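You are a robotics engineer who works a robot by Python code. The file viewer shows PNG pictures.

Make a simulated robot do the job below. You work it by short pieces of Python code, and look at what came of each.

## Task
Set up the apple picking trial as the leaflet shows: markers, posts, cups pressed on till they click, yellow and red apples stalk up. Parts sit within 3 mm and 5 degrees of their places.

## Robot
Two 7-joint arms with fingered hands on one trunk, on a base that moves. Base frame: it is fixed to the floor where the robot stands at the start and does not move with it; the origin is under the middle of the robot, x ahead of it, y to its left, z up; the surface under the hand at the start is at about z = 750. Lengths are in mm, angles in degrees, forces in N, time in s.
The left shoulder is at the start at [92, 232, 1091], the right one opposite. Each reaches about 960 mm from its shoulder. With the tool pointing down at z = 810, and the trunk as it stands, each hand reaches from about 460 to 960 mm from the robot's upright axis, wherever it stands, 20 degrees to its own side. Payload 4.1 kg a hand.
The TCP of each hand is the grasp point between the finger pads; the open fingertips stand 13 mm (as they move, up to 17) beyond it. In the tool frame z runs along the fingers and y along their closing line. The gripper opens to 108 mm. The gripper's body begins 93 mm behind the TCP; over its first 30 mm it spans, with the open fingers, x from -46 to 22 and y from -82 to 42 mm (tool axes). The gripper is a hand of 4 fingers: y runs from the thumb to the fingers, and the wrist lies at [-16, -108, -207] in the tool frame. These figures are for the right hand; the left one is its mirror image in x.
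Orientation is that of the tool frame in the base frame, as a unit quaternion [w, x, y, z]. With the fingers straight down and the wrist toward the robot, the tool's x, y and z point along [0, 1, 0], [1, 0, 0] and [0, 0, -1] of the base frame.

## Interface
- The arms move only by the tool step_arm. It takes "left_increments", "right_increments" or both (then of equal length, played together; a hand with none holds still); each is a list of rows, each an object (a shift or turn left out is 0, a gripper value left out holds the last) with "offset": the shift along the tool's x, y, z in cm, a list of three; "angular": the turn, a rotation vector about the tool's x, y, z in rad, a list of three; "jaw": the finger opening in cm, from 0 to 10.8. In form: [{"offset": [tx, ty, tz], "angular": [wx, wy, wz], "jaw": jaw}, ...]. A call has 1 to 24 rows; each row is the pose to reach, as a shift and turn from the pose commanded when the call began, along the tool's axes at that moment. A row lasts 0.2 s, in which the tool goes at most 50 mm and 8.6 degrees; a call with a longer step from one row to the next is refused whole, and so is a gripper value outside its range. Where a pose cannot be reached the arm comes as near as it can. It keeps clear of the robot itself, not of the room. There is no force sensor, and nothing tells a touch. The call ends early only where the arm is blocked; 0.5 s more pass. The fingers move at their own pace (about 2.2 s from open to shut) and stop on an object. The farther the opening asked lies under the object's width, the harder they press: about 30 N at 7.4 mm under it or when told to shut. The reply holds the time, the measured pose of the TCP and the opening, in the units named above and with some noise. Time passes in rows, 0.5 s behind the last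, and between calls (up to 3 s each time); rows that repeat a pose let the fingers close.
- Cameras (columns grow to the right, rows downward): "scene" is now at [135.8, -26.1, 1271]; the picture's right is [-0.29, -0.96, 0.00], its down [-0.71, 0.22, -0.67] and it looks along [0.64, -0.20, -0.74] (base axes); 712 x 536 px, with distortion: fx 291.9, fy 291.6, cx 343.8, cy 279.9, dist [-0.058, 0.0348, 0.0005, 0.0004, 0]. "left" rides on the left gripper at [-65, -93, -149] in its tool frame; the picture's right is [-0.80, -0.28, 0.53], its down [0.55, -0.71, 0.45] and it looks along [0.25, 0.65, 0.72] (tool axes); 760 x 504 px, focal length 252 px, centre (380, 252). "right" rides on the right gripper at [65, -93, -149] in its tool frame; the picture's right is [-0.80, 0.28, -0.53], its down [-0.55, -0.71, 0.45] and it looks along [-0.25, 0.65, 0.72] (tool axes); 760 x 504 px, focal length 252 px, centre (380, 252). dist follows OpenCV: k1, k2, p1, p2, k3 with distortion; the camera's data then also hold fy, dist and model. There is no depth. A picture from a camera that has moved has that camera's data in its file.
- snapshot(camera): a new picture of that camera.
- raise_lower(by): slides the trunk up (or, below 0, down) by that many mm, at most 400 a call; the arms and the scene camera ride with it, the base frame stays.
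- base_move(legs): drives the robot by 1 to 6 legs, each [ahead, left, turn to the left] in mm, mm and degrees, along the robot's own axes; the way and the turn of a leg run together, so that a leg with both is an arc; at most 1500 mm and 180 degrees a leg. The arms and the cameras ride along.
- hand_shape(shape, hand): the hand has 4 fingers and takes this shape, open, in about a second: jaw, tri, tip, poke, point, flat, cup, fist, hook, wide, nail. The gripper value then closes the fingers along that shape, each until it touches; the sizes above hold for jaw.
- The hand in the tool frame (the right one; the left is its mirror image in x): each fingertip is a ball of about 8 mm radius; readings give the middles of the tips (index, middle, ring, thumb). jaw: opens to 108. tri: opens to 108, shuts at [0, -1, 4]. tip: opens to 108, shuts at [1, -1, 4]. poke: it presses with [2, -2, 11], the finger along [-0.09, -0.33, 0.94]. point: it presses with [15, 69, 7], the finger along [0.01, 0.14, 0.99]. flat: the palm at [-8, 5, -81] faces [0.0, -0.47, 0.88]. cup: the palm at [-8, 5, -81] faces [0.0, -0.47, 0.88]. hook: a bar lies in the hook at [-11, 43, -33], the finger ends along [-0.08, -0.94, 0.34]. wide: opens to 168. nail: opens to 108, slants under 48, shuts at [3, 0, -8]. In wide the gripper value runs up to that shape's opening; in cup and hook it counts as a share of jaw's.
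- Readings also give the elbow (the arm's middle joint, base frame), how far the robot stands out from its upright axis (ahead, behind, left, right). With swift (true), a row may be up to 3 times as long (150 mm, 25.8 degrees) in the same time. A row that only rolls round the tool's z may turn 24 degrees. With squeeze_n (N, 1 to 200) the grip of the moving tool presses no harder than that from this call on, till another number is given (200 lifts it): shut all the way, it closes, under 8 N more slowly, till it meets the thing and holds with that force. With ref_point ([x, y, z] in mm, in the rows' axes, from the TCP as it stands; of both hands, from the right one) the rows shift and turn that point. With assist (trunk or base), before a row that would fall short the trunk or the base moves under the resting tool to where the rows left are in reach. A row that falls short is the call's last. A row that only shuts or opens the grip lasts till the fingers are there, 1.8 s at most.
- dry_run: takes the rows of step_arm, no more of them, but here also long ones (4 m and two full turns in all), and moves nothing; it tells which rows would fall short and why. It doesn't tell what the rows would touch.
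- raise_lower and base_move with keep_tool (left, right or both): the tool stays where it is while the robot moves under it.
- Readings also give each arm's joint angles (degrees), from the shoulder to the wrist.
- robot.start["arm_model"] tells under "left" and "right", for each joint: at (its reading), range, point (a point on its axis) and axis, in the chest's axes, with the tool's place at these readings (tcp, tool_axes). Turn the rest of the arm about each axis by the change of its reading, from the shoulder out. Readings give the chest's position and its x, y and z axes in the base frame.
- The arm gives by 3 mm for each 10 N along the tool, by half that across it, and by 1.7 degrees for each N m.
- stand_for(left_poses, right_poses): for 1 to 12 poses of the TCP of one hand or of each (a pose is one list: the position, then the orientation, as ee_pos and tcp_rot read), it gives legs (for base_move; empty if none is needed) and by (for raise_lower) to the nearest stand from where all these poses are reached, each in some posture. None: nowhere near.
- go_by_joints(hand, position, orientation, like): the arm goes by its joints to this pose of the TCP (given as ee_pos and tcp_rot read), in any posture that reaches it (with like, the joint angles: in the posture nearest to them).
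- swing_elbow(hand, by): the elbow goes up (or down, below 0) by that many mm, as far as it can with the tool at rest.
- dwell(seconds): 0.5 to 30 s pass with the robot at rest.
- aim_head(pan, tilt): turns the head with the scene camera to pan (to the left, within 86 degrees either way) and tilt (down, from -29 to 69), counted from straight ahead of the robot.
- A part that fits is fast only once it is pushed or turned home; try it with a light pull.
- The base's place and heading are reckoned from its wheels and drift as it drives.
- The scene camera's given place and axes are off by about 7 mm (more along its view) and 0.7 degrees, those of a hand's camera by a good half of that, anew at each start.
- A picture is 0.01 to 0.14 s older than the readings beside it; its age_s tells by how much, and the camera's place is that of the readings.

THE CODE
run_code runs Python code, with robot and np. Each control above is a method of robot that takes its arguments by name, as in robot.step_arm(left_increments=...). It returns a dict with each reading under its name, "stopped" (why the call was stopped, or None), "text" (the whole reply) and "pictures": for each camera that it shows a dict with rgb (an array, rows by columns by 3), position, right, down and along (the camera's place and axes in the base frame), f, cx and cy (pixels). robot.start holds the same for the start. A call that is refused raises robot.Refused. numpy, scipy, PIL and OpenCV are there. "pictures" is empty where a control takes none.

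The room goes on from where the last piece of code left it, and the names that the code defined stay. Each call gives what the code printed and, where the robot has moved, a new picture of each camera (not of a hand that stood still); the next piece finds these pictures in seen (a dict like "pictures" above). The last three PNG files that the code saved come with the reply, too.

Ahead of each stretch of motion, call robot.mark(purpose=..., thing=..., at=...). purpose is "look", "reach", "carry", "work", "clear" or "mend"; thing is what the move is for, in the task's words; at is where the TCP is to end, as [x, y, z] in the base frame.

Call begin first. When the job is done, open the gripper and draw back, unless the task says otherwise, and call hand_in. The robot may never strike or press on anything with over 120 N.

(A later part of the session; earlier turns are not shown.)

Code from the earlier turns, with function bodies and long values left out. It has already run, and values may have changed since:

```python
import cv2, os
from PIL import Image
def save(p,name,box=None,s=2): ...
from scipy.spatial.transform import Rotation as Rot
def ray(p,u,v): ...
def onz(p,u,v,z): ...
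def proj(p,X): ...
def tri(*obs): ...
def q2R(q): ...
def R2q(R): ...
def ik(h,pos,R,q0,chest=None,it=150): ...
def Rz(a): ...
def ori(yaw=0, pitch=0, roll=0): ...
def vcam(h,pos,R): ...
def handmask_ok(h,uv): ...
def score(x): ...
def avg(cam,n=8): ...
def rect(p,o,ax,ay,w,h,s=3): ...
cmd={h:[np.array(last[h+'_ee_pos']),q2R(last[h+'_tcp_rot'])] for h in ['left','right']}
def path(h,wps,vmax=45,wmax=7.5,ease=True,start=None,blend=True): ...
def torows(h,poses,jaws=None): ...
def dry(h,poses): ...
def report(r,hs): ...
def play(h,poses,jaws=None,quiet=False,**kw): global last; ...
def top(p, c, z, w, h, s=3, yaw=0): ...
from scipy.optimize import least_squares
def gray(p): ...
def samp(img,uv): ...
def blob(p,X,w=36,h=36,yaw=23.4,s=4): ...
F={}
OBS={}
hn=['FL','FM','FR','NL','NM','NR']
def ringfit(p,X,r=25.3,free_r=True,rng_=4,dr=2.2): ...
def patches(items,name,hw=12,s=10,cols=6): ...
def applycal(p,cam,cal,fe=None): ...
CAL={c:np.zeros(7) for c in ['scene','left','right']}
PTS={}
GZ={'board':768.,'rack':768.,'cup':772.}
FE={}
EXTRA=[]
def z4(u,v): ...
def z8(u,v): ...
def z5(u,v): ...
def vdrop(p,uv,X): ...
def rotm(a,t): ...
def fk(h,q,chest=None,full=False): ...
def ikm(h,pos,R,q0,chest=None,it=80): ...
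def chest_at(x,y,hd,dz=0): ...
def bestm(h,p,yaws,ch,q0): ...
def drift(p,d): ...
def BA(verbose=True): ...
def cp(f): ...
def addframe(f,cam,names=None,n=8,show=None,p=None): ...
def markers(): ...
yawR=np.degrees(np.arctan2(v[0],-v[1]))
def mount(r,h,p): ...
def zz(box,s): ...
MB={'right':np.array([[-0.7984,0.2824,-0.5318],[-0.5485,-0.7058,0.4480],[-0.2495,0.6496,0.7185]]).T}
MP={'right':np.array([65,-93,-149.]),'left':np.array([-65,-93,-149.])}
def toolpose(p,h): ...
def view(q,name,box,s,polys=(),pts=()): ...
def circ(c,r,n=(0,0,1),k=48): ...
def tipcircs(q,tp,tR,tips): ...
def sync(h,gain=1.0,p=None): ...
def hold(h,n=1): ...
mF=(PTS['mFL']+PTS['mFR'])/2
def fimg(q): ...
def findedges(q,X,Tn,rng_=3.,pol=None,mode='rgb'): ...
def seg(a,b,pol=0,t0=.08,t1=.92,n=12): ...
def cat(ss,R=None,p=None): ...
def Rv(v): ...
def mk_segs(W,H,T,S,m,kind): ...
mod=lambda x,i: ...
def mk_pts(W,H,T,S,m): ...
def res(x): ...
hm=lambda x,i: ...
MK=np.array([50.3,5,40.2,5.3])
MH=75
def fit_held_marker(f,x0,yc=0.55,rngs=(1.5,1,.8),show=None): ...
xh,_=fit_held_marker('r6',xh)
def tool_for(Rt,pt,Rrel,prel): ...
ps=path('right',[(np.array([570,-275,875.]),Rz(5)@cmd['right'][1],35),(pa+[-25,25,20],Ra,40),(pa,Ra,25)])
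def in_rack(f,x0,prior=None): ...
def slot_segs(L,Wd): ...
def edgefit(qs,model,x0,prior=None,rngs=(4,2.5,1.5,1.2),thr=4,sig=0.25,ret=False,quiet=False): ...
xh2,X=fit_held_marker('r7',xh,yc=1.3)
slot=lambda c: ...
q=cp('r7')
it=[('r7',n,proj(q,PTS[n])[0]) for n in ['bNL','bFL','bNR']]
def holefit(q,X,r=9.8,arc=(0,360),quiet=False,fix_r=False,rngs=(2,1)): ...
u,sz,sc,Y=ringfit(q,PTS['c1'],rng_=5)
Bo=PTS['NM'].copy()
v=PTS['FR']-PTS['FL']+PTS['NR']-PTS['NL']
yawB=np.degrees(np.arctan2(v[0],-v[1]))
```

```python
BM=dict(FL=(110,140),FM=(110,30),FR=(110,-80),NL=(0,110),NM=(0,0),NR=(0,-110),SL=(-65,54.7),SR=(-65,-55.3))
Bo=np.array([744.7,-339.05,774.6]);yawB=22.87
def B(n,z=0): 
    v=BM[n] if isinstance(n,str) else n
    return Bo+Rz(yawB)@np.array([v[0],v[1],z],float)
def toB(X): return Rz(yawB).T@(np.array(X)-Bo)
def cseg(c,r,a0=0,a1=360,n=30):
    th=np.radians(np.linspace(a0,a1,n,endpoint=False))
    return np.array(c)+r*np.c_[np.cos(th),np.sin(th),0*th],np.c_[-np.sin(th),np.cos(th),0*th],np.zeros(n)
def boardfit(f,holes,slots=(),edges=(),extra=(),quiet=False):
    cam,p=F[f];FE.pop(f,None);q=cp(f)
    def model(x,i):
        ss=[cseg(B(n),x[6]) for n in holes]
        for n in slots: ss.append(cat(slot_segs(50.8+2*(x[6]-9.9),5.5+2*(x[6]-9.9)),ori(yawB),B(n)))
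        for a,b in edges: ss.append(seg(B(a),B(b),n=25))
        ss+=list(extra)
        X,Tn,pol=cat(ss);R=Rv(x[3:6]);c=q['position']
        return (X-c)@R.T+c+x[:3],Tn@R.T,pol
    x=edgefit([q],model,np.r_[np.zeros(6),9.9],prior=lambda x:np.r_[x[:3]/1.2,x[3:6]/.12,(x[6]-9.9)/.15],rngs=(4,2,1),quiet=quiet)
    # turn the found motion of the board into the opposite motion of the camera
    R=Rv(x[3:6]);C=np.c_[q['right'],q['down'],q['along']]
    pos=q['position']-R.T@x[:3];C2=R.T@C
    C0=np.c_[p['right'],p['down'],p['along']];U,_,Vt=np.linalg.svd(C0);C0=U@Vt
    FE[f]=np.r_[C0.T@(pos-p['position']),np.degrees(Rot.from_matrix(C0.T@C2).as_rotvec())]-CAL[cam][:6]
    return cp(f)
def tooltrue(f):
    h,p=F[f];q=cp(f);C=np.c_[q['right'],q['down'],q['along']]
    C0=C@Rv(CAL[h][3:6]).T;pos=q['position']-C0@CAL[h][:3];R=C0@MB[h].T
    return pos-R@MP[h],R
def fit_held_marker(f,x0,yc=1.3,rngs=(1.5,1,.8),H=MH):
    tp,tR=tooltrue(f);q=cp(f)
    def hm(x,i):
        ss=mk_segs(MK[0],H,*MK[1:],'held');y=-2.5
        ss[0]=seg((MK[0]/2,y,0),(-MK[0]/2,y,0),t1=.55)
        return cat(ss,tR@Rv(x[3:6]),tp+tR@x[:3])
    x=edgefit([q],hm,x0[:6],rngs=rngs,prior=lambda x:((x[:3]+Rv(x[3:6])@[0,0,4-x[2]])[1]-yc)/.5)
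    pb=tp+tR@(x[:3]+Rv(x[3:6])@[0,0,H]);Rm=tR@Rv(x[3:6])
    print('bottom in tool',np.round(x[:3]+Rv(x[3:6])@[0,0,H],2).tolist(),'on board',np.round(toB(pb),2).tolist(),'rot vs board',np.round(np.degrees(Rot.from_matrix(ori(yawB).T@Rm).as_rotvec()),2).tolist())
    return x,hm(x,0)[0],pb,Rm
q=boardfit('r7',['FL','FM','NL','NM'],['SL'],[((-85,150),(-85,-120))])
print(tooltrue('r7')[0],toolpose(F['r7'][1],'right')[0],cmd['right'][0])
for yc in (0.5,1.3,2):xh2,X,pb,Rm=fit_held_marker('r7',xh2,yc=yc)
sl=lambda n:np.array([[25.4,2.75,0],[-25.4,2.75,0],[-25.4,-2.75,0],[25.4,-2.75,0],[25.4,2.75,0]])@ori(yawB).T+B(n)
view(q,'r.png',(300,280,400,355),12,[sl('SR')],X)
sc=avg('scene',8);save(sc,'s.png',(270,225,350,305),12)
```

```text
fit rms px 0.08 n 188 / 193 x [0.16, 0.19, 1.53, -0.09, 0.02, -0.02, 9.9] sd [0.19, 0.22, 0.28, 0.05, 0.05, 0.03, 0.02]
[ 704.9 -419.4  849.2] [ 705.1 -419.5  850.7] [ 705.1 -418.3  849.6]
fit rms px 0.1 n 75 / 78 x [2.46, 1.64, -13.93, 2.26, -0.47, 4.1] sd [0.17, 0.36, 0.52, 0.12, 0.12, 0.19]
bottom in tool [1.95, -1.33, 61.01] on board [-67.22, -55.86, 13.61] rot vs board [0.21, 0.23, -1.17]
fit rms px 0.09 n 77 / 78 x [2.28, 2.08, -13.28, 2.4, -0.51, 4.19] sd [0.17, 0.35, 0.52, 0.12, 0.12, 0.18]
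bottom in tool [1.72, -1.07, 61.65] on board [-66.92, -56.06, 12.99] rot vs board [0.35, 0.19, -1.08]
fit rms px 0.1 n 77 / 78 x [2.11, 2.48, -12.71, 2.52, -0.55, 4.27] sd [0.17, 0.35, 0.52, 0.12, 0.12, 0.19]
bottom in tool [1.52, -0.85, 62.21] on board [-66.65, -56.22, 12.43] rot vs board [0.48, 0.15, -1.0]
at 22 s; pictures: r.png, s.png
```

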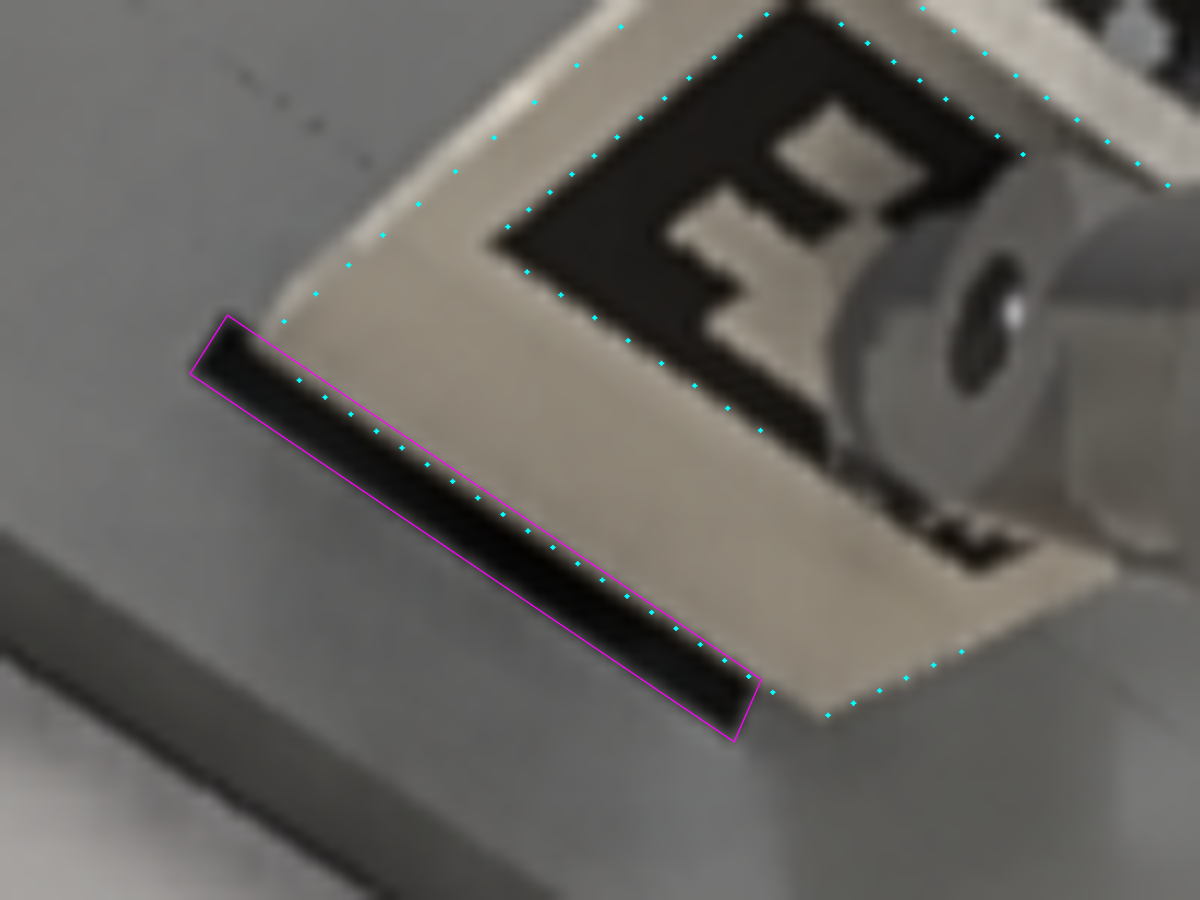

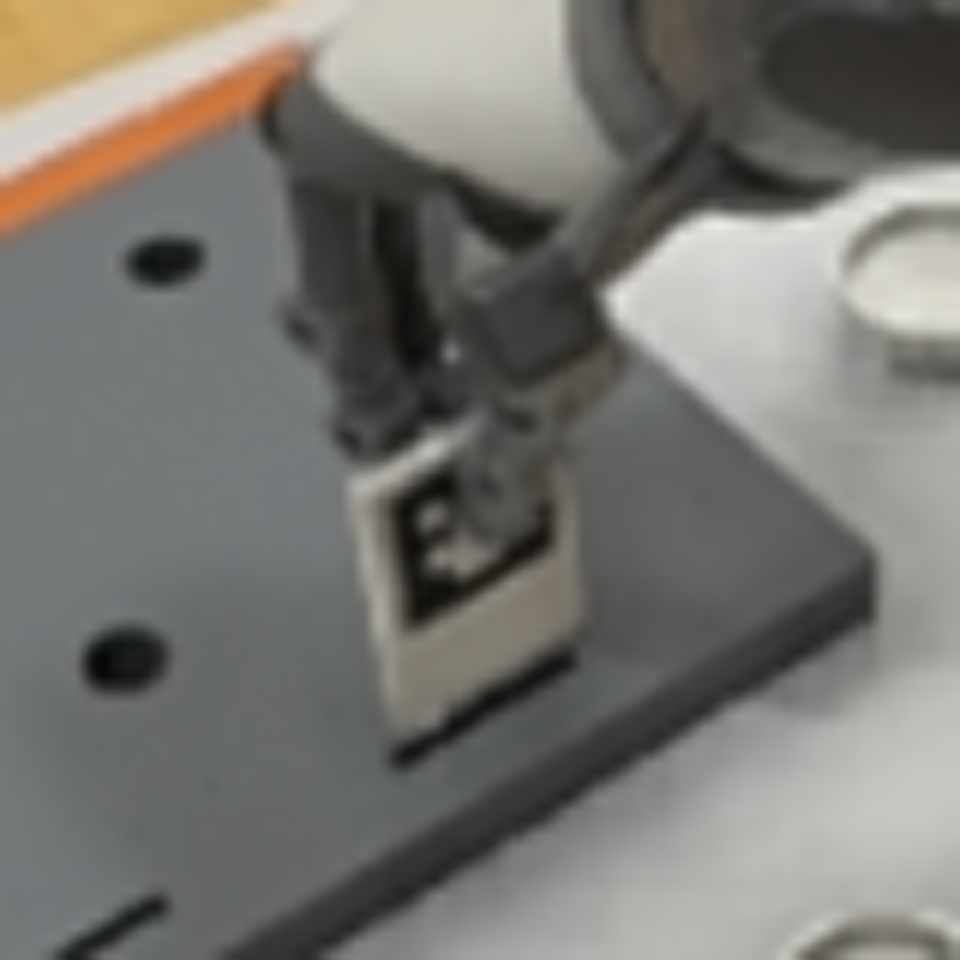

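```python
def corrected(h,f,pb,Rm,pt,Rt=None):
    """commanded pose that brings the measured point/orientation (pb,Rm) to (pt,Rt)"""
    tp,tR=tooltrue(f);dR=np.eye(3) if Rt is None else Rt@Rm.T
    newp=np.array(pt)+dR@(tp-pb)
    return cmd[h][0]+(newp-tp),dR@cmd[h][1]
xh2,X,pb,Rm=fit_held_marker('r7',xh2,yc=1.5)
t=corrected('right','r7',pb,Rm,B('SR',2.5),ori(yawB))
r=play('right',path('right',[(*t,6)]))
F['r8']=('right',avg('right',8))
q=boardfit('r8',['FL','FM','NL','NM'],['SL'],[((-85,150),(-85,-120))])
print(tooltrue('r8')[0],toolpose(F['r8'][1],'right')[0],cmd['right'][0])
xh2,X,pb,Rm=fit_held_marker('r8',xh2,yc=1.5)
view(q,'r.png',(300,280,400,355),12,[sl('SR')],X)
sc=avg('scene',8);save(sc,'s.png',(270,225,350,305),12)
```

```text
fit rms px 0.08 n 77 / 78 x [2.23, 2.2, -13.12, 2.43, -0.52, 4.22] sd [0.17, 0.35, 0.52, 0.12, 0.12, 0.18]
bottom in tool [1.66, -1.01, 61.81] on board [-66.84, -56.1, 12.83] rot vs board [0.39, 0.18, -1.06]
right t 23.5 pos [ 705.  -416.   839.2] err [-1.   0.8 -0.1] rot err [-0.1 -0.  -0.1] grip 0.0 q [  69.6   50.   -76.7   92.4 -123.1   45.4 -137.6] elbow [453.3, -765.2, 1144.4] stopped None
fit rms px 0.1 n 189 / 193 x [0.52, 0.57, -1.1, -0.26, -0.02, 0.0, 9.92] sd [0.17, 0.21, 0.26, 0.05, 0.05, 0.03, 0.02]
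[ 705.3 -417.2  839. ] [ 705.8 -417.3  838. ] [ 706.  -416.8  839.3]
fit rms px 0.09 n 76 / 78 x [2.34, 1.87, -13.53, 2.06, -0.61, 4.22] sd [0.17, 0.34, 0.5, 0.12, 0.11, 0.18]
bottom in tool [1.64, -0.86, 61.41] on board [-65.31, -54.3, 3.06] rot vs board [-0.2, 0.08, -0.21]
at 24 s; pictures: scene, right, r.png, s.png
```

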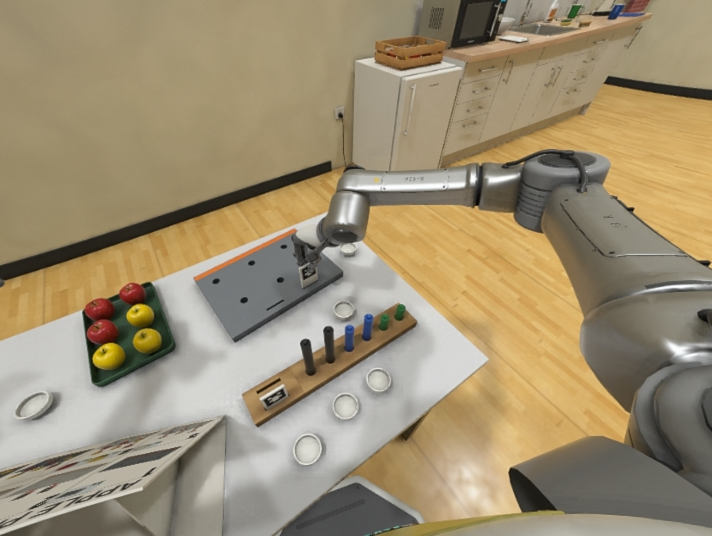

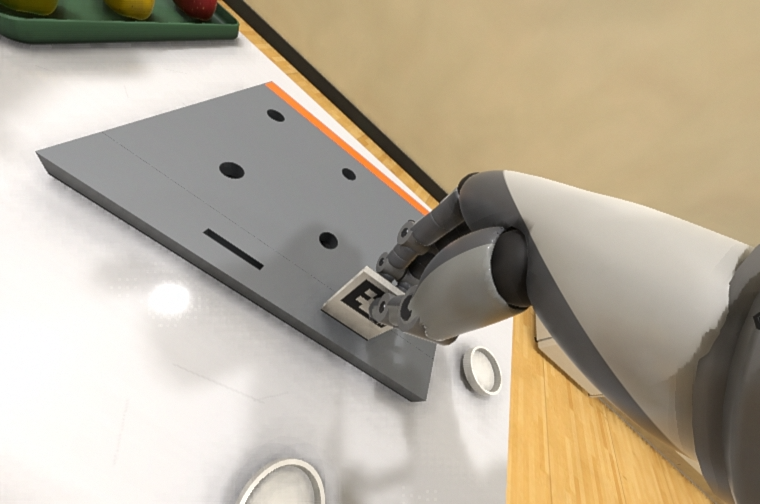

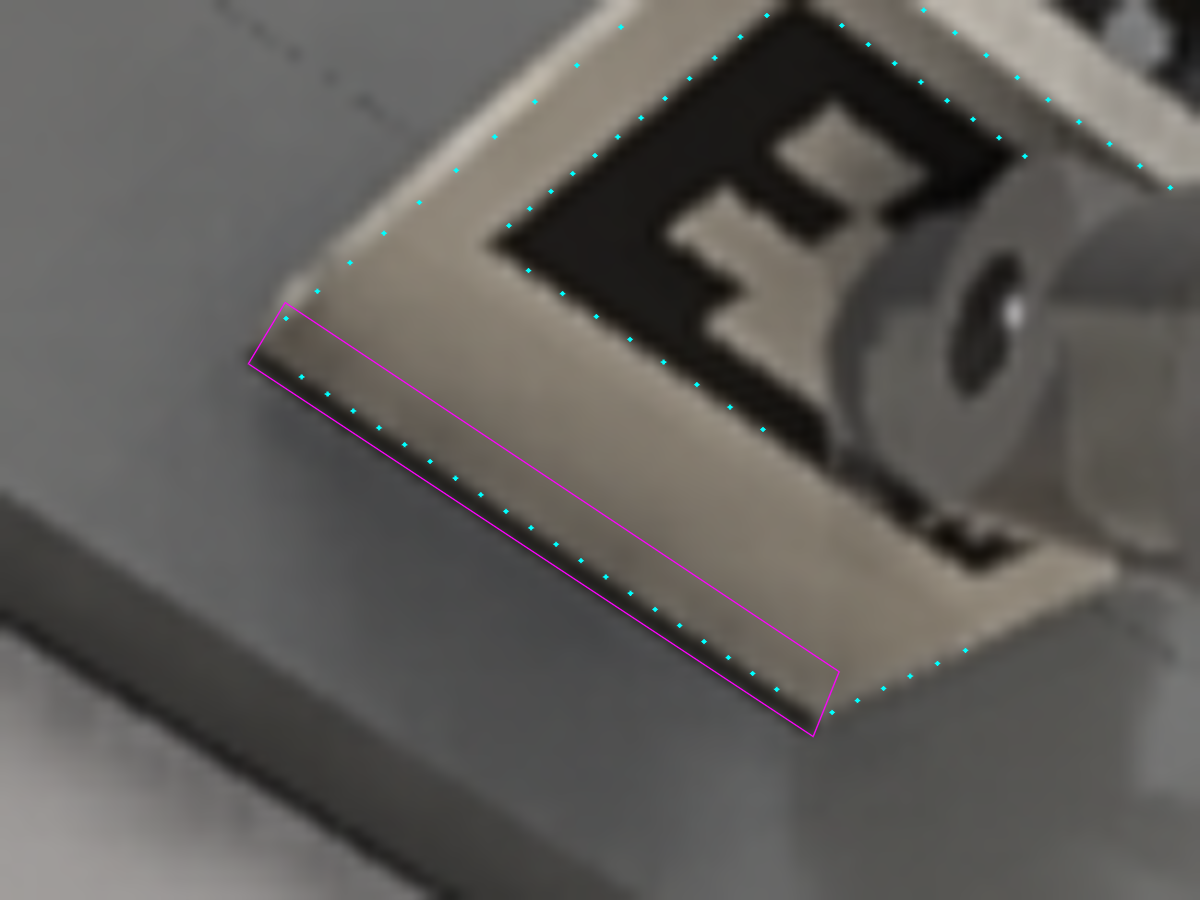

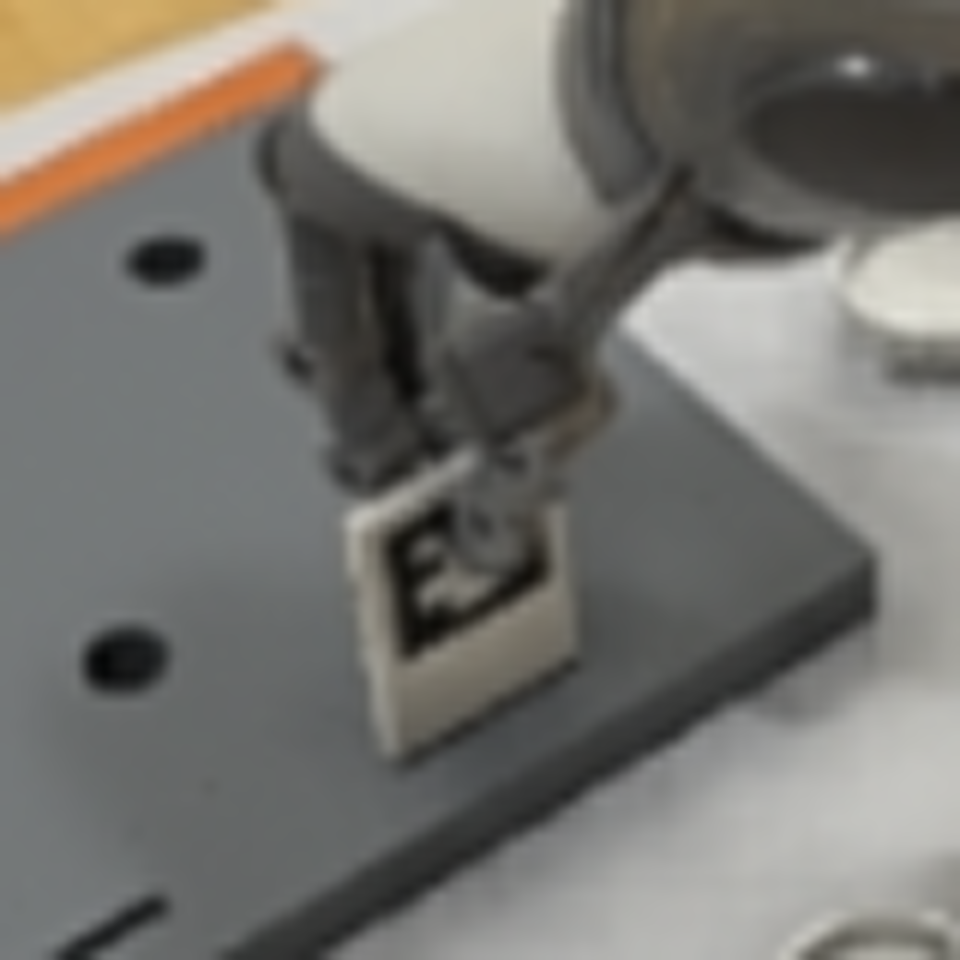

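```python
robot.mark(purpose='work',thing='first marker into its slot',at=(cmd['right'][0]-[0,0,22]).tolist())
p0=cmd['right'][0]+Rz(yawB)@[0.25,-0.9,0];R0=cmd['right'][1]
r=play('right',[(p0-[0,0,z],R0) for z in (0.8,2,3.5,5.5,8)])
def look_marker(f,holes,slots,n,edges=[((-85,150),(-85,-120))]):
    global xh2,pb,Rm
    F[f]=('right',avg('right',8));q=boardfit(f,holes,slots,edges)
    print(tooltrue(f)[0],toolpose(F[f][1],'right')[0],cmd['right'][0])
    return q
q=look_marker('r9',['FL','FM','NL','NM'],['SL'],'SR')
tp,tR=tooltrue('r9');print('bottom if not slipped',toB(tp+tR@(xh2[:3]+Rv(xh2[3:6])@[0,0,MH])))
a=[cv2.resize(F[k][1]['rgb'][255:355,300:410],None,fx=7,fy=7,interpolation=cv2.INTER_CUBIC) for k in ['r8','r9']]
Image.fromarray(np.hstack(a)).save('r.png')
```

```text
right t 25.0 pos [ 705.6 -415.5  831.1] err [-0.9  2.  -0.2] rot err [-0.2  0.   0.1] grip 0.0 q [  69.    49.6  -76.9   91.9 -123.8   44.7 -137.6] elbow [456.0, -766.0, 1138.1] stopped None
fit rms px 0.1 n 186 / 193 x [0.51, 1.32, 0.08, -0.12, -0.01, -0.1, 9.92] sd [0.16, 0.19, 0.25, 0.04, 0.05, 0.02, 0.02]
[ 706.1 -417.6  830.7] [ 706.6 -416.8  830.8] [ 706.5 -417.5  831.3]
bottom if not slipped [-64.7 -55.   -5.3]
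at 25 s; pictures: scene, right, r.png
```

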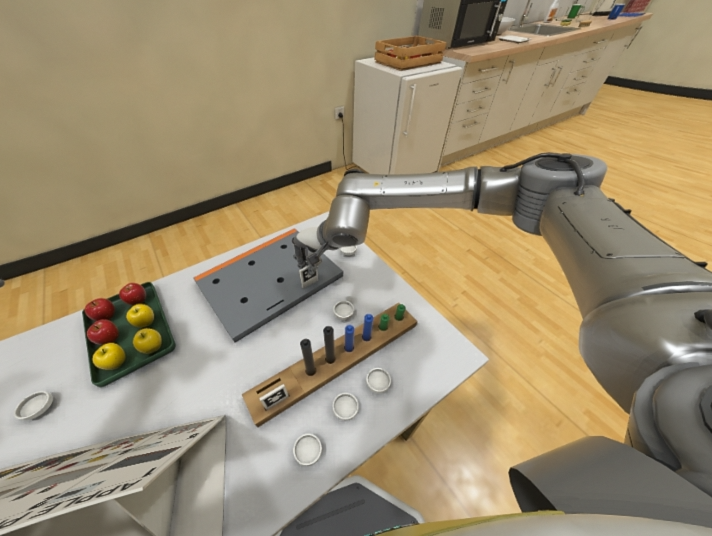

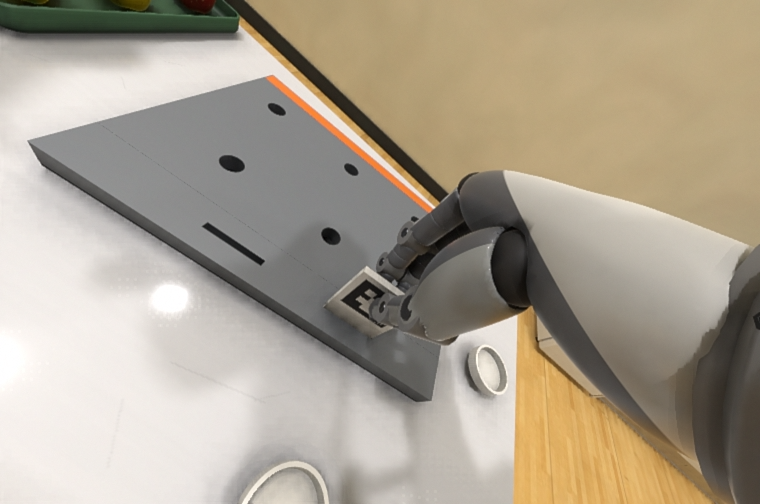

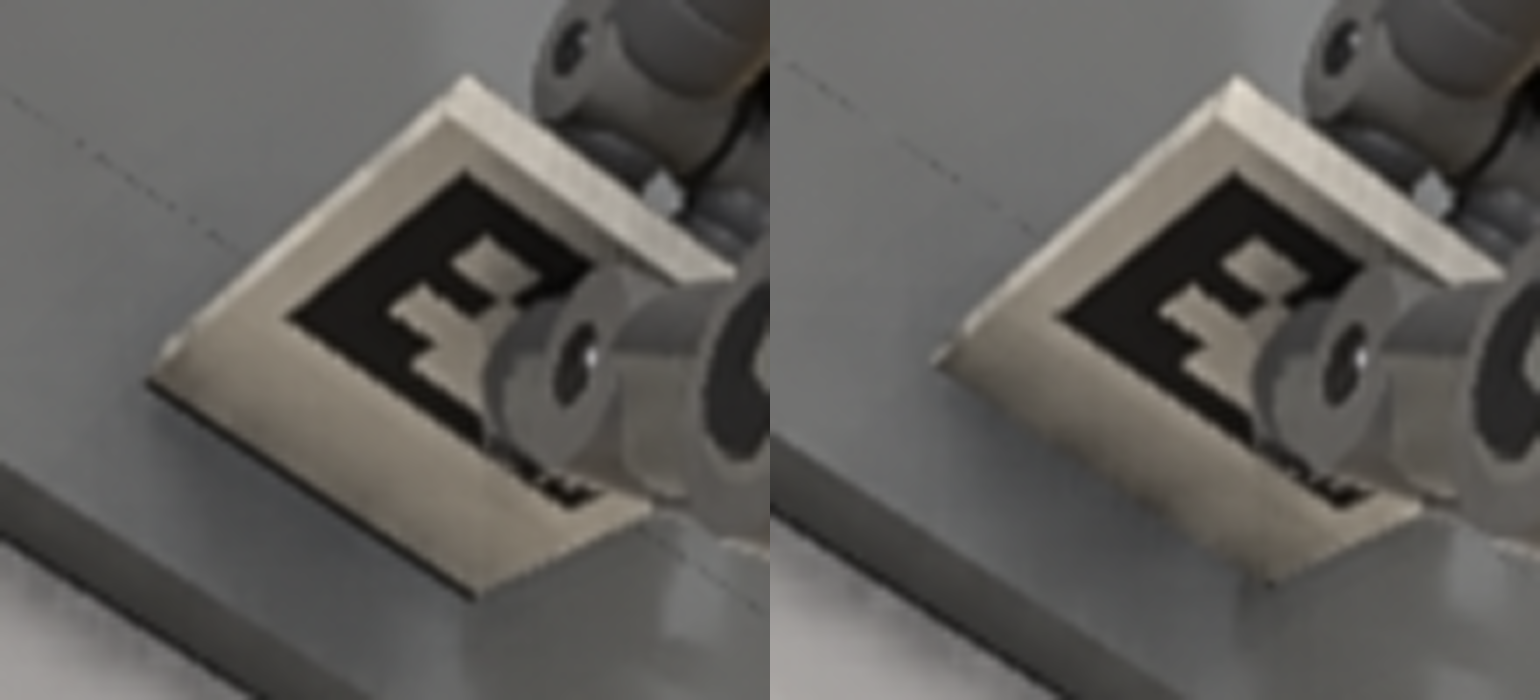

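```python
p0=cmd['right'][0]+Rz(yawB)@[-0.2,-0.2,0];R0=cmd['right'][1]
r=play('right',[(p0-[0,0,z],R0) for z in (3,7,11,14,16)])
q=look_marker('r10',['FL','FM','NL','NM'],['SL'],'SR')
tp,tR=tooltrue('r10');print('bottom if not slipped',toB(tp+tR@(xh2[:3]+Rv(xh2[3:6])@[0,0,MH])))
a=[cv2.resize(F[k][1]['rgb'][255:355,300:410],None,fx=7,fy=7,interpolation=cv2.INTER_CUBIC) for k in ['r9','r10']]
Image.fromarray(np.hstack(a)).save('r.png')
```

```text
right t 26.5 pos [ 706.  -416.8  818.2] err [-0.4  1.   2.9] rot err [0.2 0.1 0. ] grip 0.7 q [  68.    48.8  -77.2   90.7 -124.7   43.6 -137.6] elbow [454.0, -763.5, 1131.4] stopped None
fit rms px 0.11 n 185 / 193 x [0.58, 1.53, -0.69, -0.0, 0.05, -0.09, 9.93] sd [0.14, 0.18, 0.23, 0.04, 0.05, 0.02, 0.02]
[ 707.1 -417.6  817.5] [ 707.5 -416.2  816.7] [ 706.4 -417.8  815.3]
bottom if not slipped [-63.7 -55.3 -18.5]
at 27 s; pictures: scene, right, r.png
```

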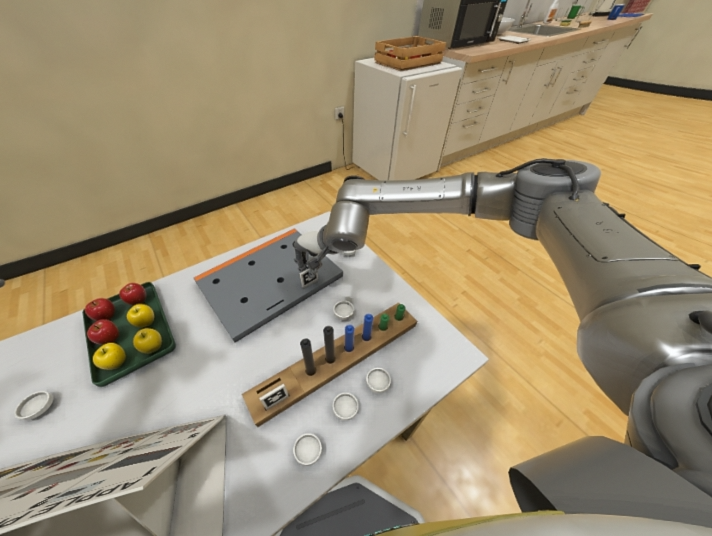

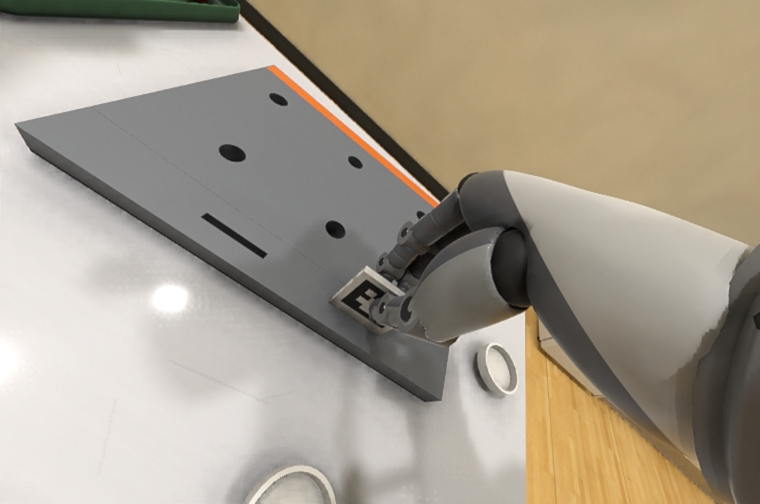

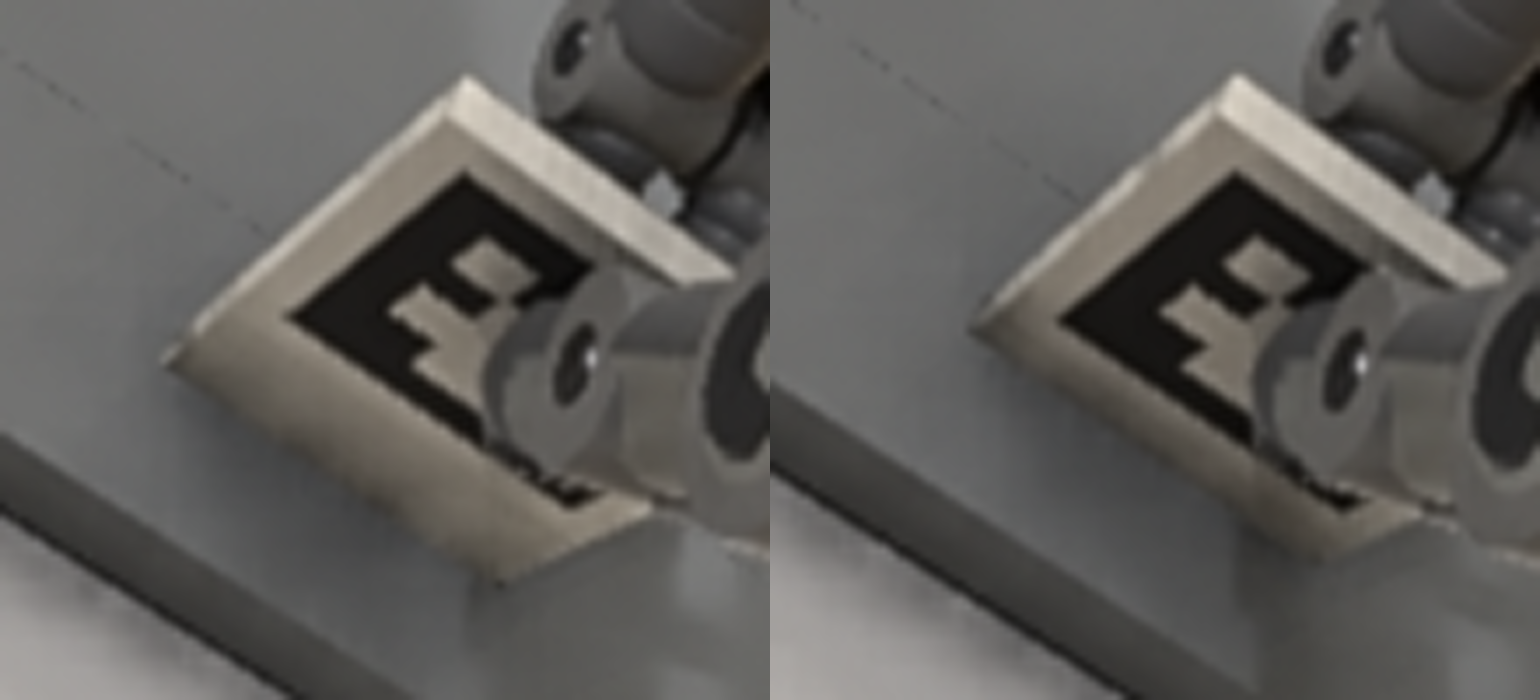

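```python
robot.mark(purpose='clear',thing='first marker',at=(cmd['right'][0]+[0,0,50]).tolist())
p0=cmd['right'][0].copy();R0=cmd['right'][1]
r=play('right',[(p0+[0,0,2],R0)],2.2,quiet=True)
mN=(PTS['mNL']+PTS['mNR'])/2;print(mN)
g=np.r_[mN[:2],818.]
robot.mark(purpose='reach',thing='second marker',at=g.tolist())
ps=path('right',[(p0+[0,0,40],None,20),(np.array([650,-370,890.]),ori(yawB),40),(np.array([540,-285,900.]),ori(yawR),45),(g+[12,3,55],None,40),(g+[0,0,28],None,22),(g,None,14)])
print(dry('right',ps)['text'],len(ps))
r=play('right',ps)
F['r11']=('right',avg('right',6));tp,tR=sync('right',0.4,F['r11'][1])
mt=np.r_[mN[:2],829.5];x0=np.r_[tR.T@(mt-tp),np.degrees(Rot.from_matrix(tR.T@ori(yawR)).as_rotvec())];print(x0)
x=in_rack('r11',x0,lambda x:(x[2]-x0[2])/1)
save(F['r11'][1],'r.png',(280,240,430,390),6)
```

```text
[ 418.8 -281.4  830.6]
every row is in reach
right fingertips at the last pose, as now bent (base frame): [[426.0, -267.0, 814.0], [431.0, -285.0, 814.0], [422.0, -307.0, 889.0], [408.0, -282.0, 815.0]] 15
right t 30.7 pos [ 417.6 -277.8  818. ] err [-1.2  3.6  0. ] rot err [-0.1 -0.2 -0. ] grip 22.3 q [  70.2   22.9  -84.4  128.9 -148.7   97.6  -80.1] elbow [498.6, -606.6, 1077.5] stopped None
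right tool [ 417.7 -279.4  817.7] d [-1.   2.  -0.3] drot [-0.23, -0.1, 0.13]
[ -2.3   0.4 -11.8   0.    0.2   0.1]
fit rms px 0.12 n 52 / 52 x [-0.68, 0.39, -12.68, -0.42, -0.23, 0.29] sd [0.31, 0.64, 0.94, 0.23, 0.24, 0.38]
at 31 s; pictures: scene, right, r.png
```

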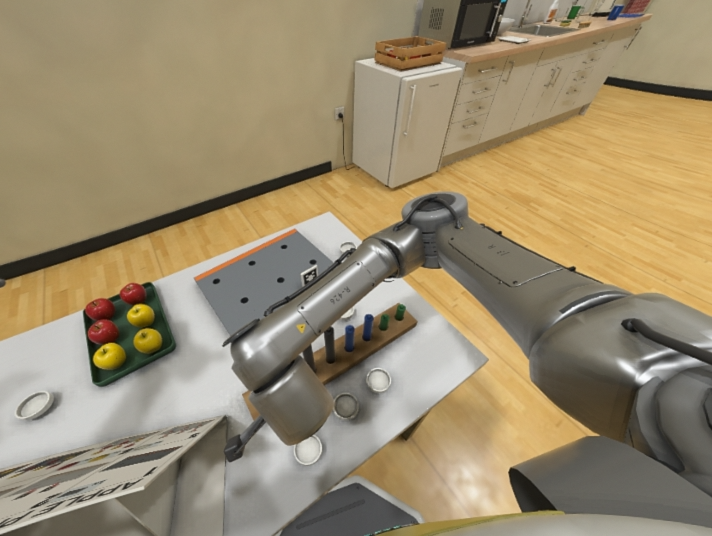

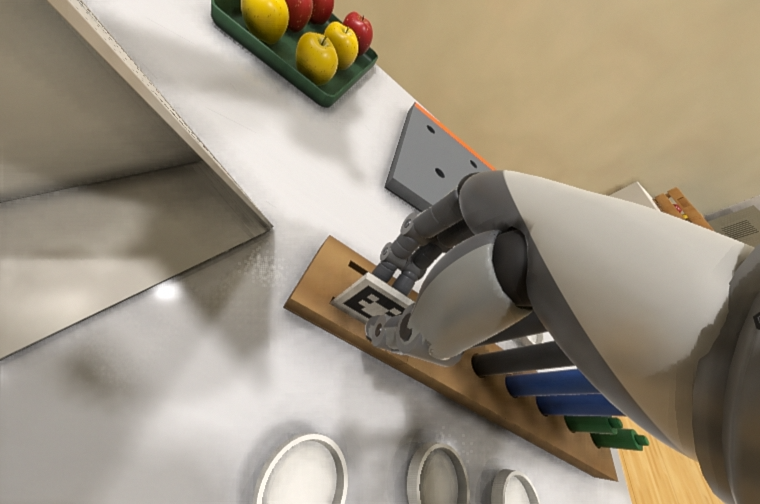

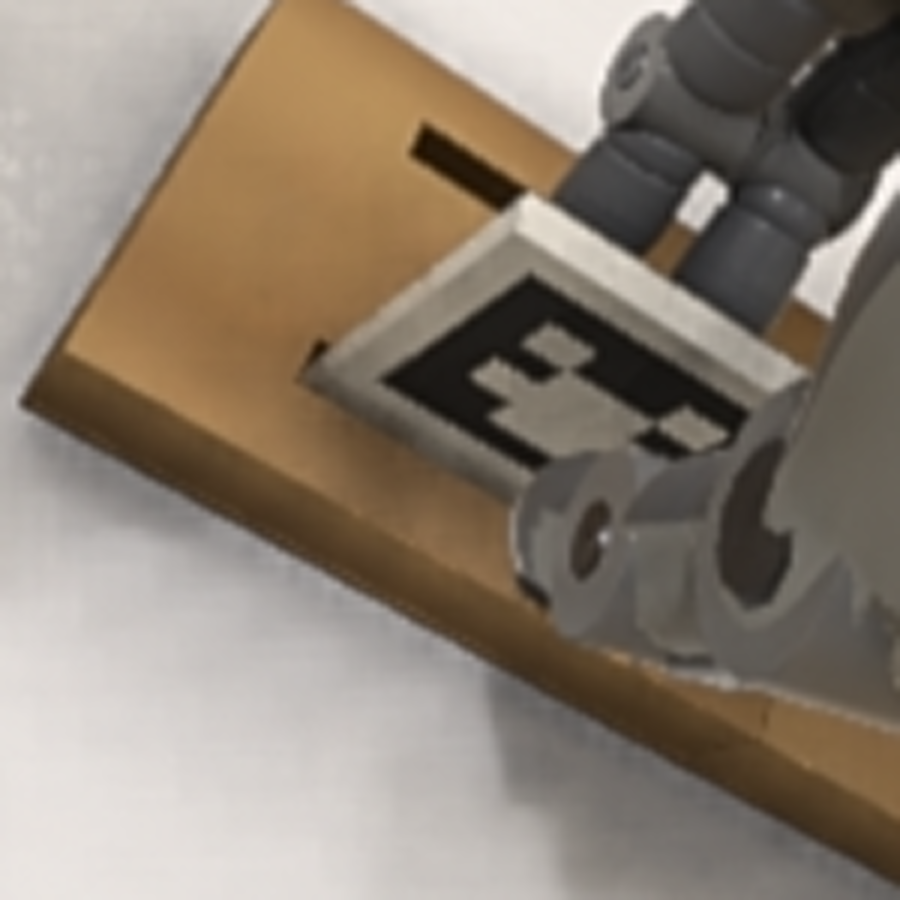

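```python
r=play('right',hold('right'),0.0,squeeze_n=15,quiet=True)
pa,Ra=tool_for(ori(yawB),B('SL',11),Rv([2,-.5,3.5]),np.array([0,-1,61.7]))
robot.mark(purpose='carry',thing='second marker',at=pa.tolist())
p0=cmd['right'][0].copy()
ps=path('right',[(p0+[0,0,24],None,9),(p0+[10,0,45],None,20),(pa+[-40,5,20],Ra,42),(pa,Ra,22)])
r=play('right',ps)
F['r12']=('right',avg('right',8));sync('right',0.3,F['r12'][1])
q=cp('r12');print({n:proj(q,B(n))[0] for n in BM})
save(q,'r.png',(280,240,430,390),6)
```

```text
right t 35.3 pos [ 662.5 -314.8  847.7] err [-0.2  0.1  0.4] rot err [-0.2  0.1 -0.2] grip 2.0 q [  75.9   39.2  -80.1   96.9 -131.3   55.3 -119.3] elbow [492.5, -693.9, 1152.7] stopped None
right tool [ 661.3 -315.5  846.5] d [-1.4 -0.7 -0.8] drot [-0.06, 0.09, -0.13]
{'FL': array([344.8, 175.7]), 'FM': array([408.9, 226. ]), 'FR': array([465.4, 270.4]), 'NL': array([325.3, 242.7]), 'NM': array([406.5, 300. ]), 'NR': array([475.8, 348.9]), 'SL': array([343.1, 324.3]), 'SR': array([433.4, 381.8])}
at 35 s; pictures: scene, right, r.png
```

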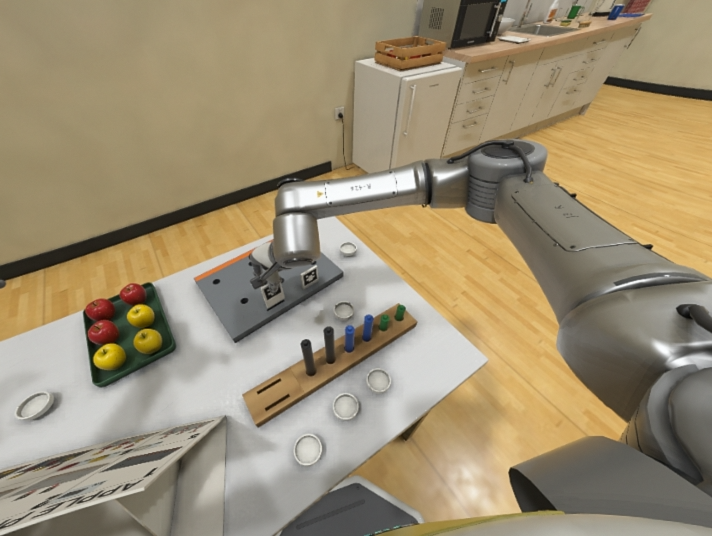

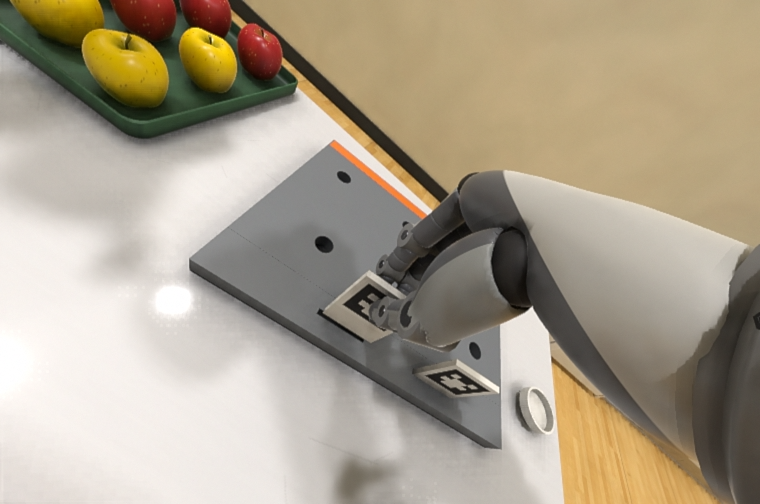

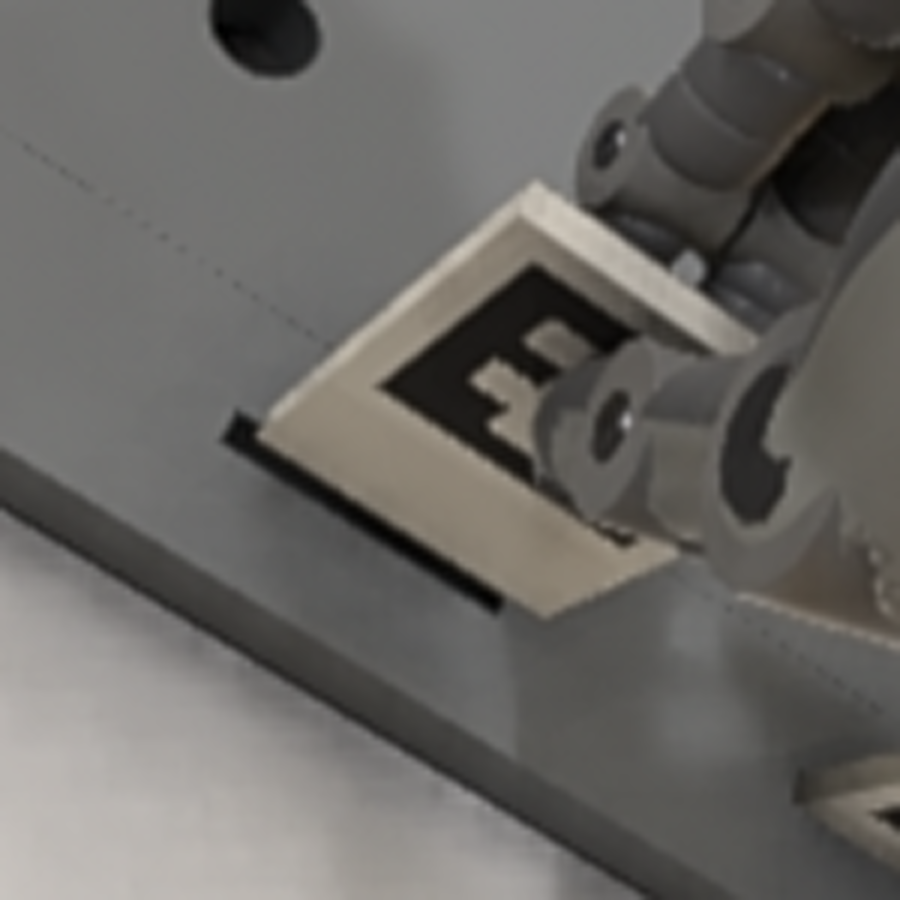

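```python
ED_L=[((-85,180),(-85,-150)),((-85,184.6),(160,184.6))]
q=boardfit('r12',['FL','NL','NR'],[],ED_L[:1])
def pnp_marker(f,pk):
    tp,tR=tooltrue(f);q=cp(f);M=mk_pts(MK[0],MH,*MK[1:])
    def res(x):
        R=tR@Rv(x[3:6]);p=tp+tR@x[:3]
        return np.r_[np.concatenate([proj(q,R@np.array(M[k])+p)[0]-pk[k] for k in pk])/.3,(x[2]+13)/1]
    o=least_squares(res,np.r_[0,0,-12,0,0,0.]);print(np.round(o.x,2).tolist(),o.fun);return o.x
b=zz((280,240),6)
x=pnp_marker('r12',{k:b(*v) for k,v in dict(TLf=(518,213),TLb=(536,180),BLf=(256,437),BRf=(545,621),sTL=(532,260),sBL=(377,386)).items()})
def fit_held_marker(f,x0,zt=-13.3,rngs=(1.2,1,.8),H=MH):
    tp,tR=tooltrue(f);q=cp(f)
    def hm(x,i):
        ss=mk_segs(MK[0],H,*MK[1:],'held');y=-2.5
        ss[0]=seg((MK[0]/2,y,0),(-MK[0]/2,y,0),t1=.55)
        return cat(ss,tR@Rv(x[3:6]),tp+tR@x[:3])
    x=edgefit([q],hm,x0[:6],rngs=rngs,prior=lambda x:(x[2]-zt)/.7)
    pb=tp+tR@(x[:3]+Rv(x[3:6])@[0,0,H]);Rm=tR@Rv(x[3:6])
    print('bottom in tool',np.round(x[:3]+Rv(x[3:6])@[0,0,H],2).tolist(),'on board',np.round(toB(pb),2).tolist(),'rot vs board',np.round(np.degrees(Rot.from_matrix(ori(yawB).T@Rm).as_rotvec()),2).tolist())
    return x,hm(x,0)[0],pb,Rm
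xh2,X,pb,Rm=fit_held_marker('r12',x)
view(q,'r.png',(300,260,410,355),11,[sl('SL')],X)
```

```text
fit rms px 0.08 n 115 / 115 x [-1.06, 0.24, -0.8, -0.04, 0.13, -0.05, 9.91] sd [0.22, 0.26, 0.35, 0.04, 0.08, 0.03, 0.04]
[-0.2, 0.35, -13.82, 2.66, -0.98, 3.76] [ 0.5  0.1 -0.6  0.   1.1  0.5 -0.8 -0.2  0.1 -0.1 -0.5 -0.2 -0.8]
fit rms px 0.07 n 75 / 78 x [-0.35, 0.45, -13.64, 2.72, -0.69, 3.35] sd [0.17, 0.34, 0.5, 0.12, 0.12, 0.18]
bottom in tool [-1.14, -3.14, 61.27] on board [-67.38, 52.78, 11.6] rot vs board [0.69, -0.24, -0.07]
at 35 s; pictures: r.png
```

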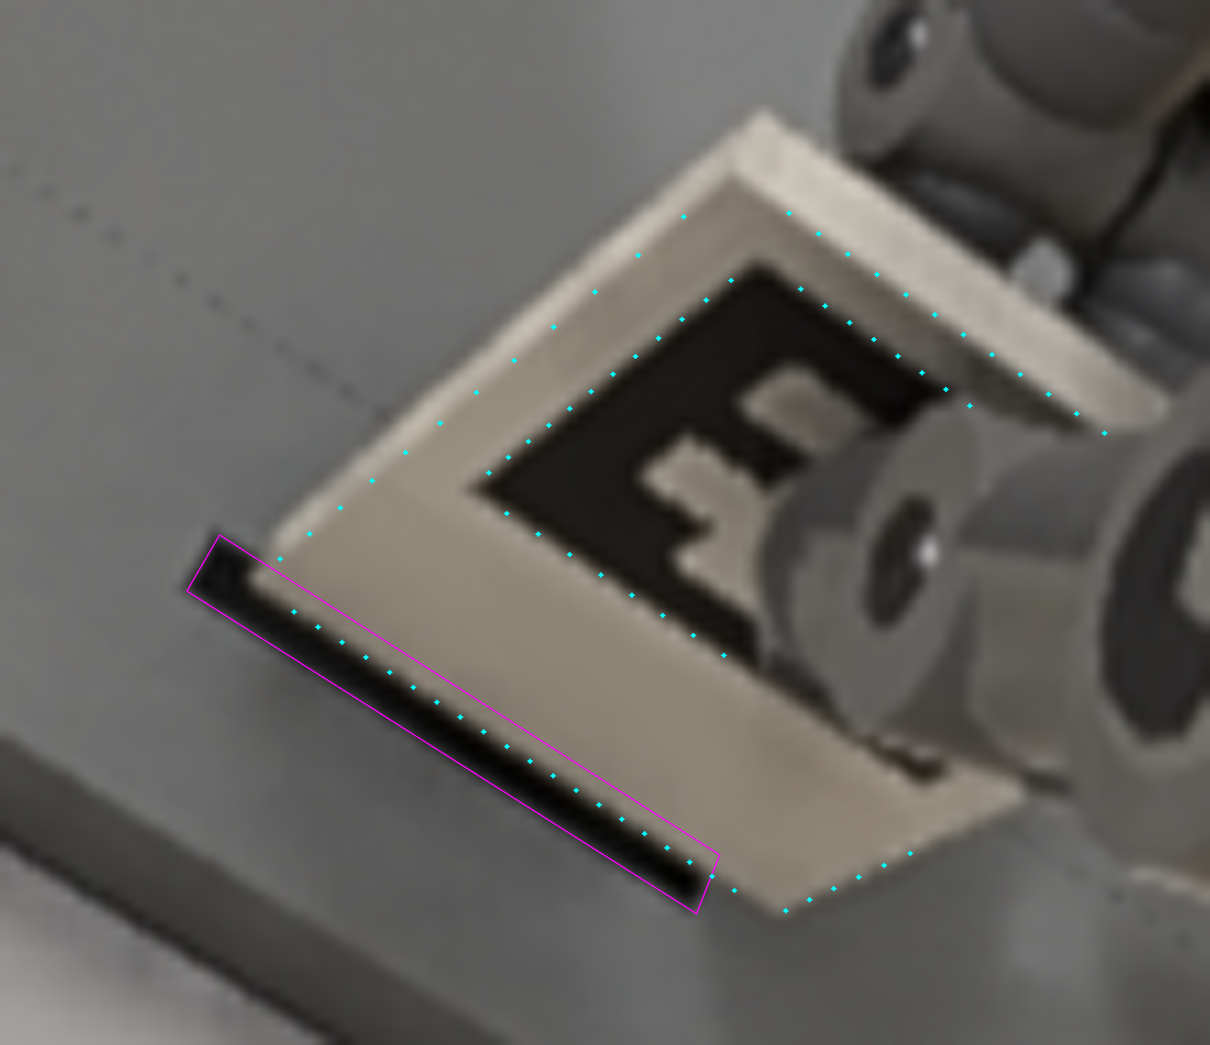

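```python
t=corrected('right','r12',pb,Rm,B('SL',2.8),ori(yawB))
r=play('right',path('right',[(*t,6)]))
q=look_marker('r13',['FL','NL','NR'],[],'SL',ED_L[:1])
xh2,X,pb,Rm=fit_held_marker('r13',xh2)
view(q,'r.png',(300,260,410,355),11,[sl('SL')],X)
```

```text
right t 36.2 pos [ 662.9 -312.3  838.8] err [-0.2  0.6  0.5] rot err [ 0.1  0.1 -0. ] grip 1.1 q [  74.8   38.6  -80.3   96.7 -133.4   54.5 -118.3] elbow [491.7, -691.0, 1142.5] stopped None
fit rms px 0.09 n 115 / 115 x [-0.93, -0.19, 0.21, -0.12, 0.07, 0.03, 9.9] sd [0.2, 0.26, 0.34, 0.04, 0.07, 0.03, 0.04]
[ 663.3 -313.6  837.8] [ 662.2 -314.   837.9] [ 663.1 -312.9  838.3]
fit rms px 0.1 n 78 / 78 x [-0.19, 0.74, -13.82, 3.31, -1.13, 3.52] sd [0.17, 0.34, 0.49, 0.12, 0.12, 0.18]
bottom in tool [-1.54, -3.64, 61.04] on board [-65.79, 54.34, 2.03] rot vs board [0.58, -0.33, 0.14]
at 36 s; pictures: scene, right, r.png
```

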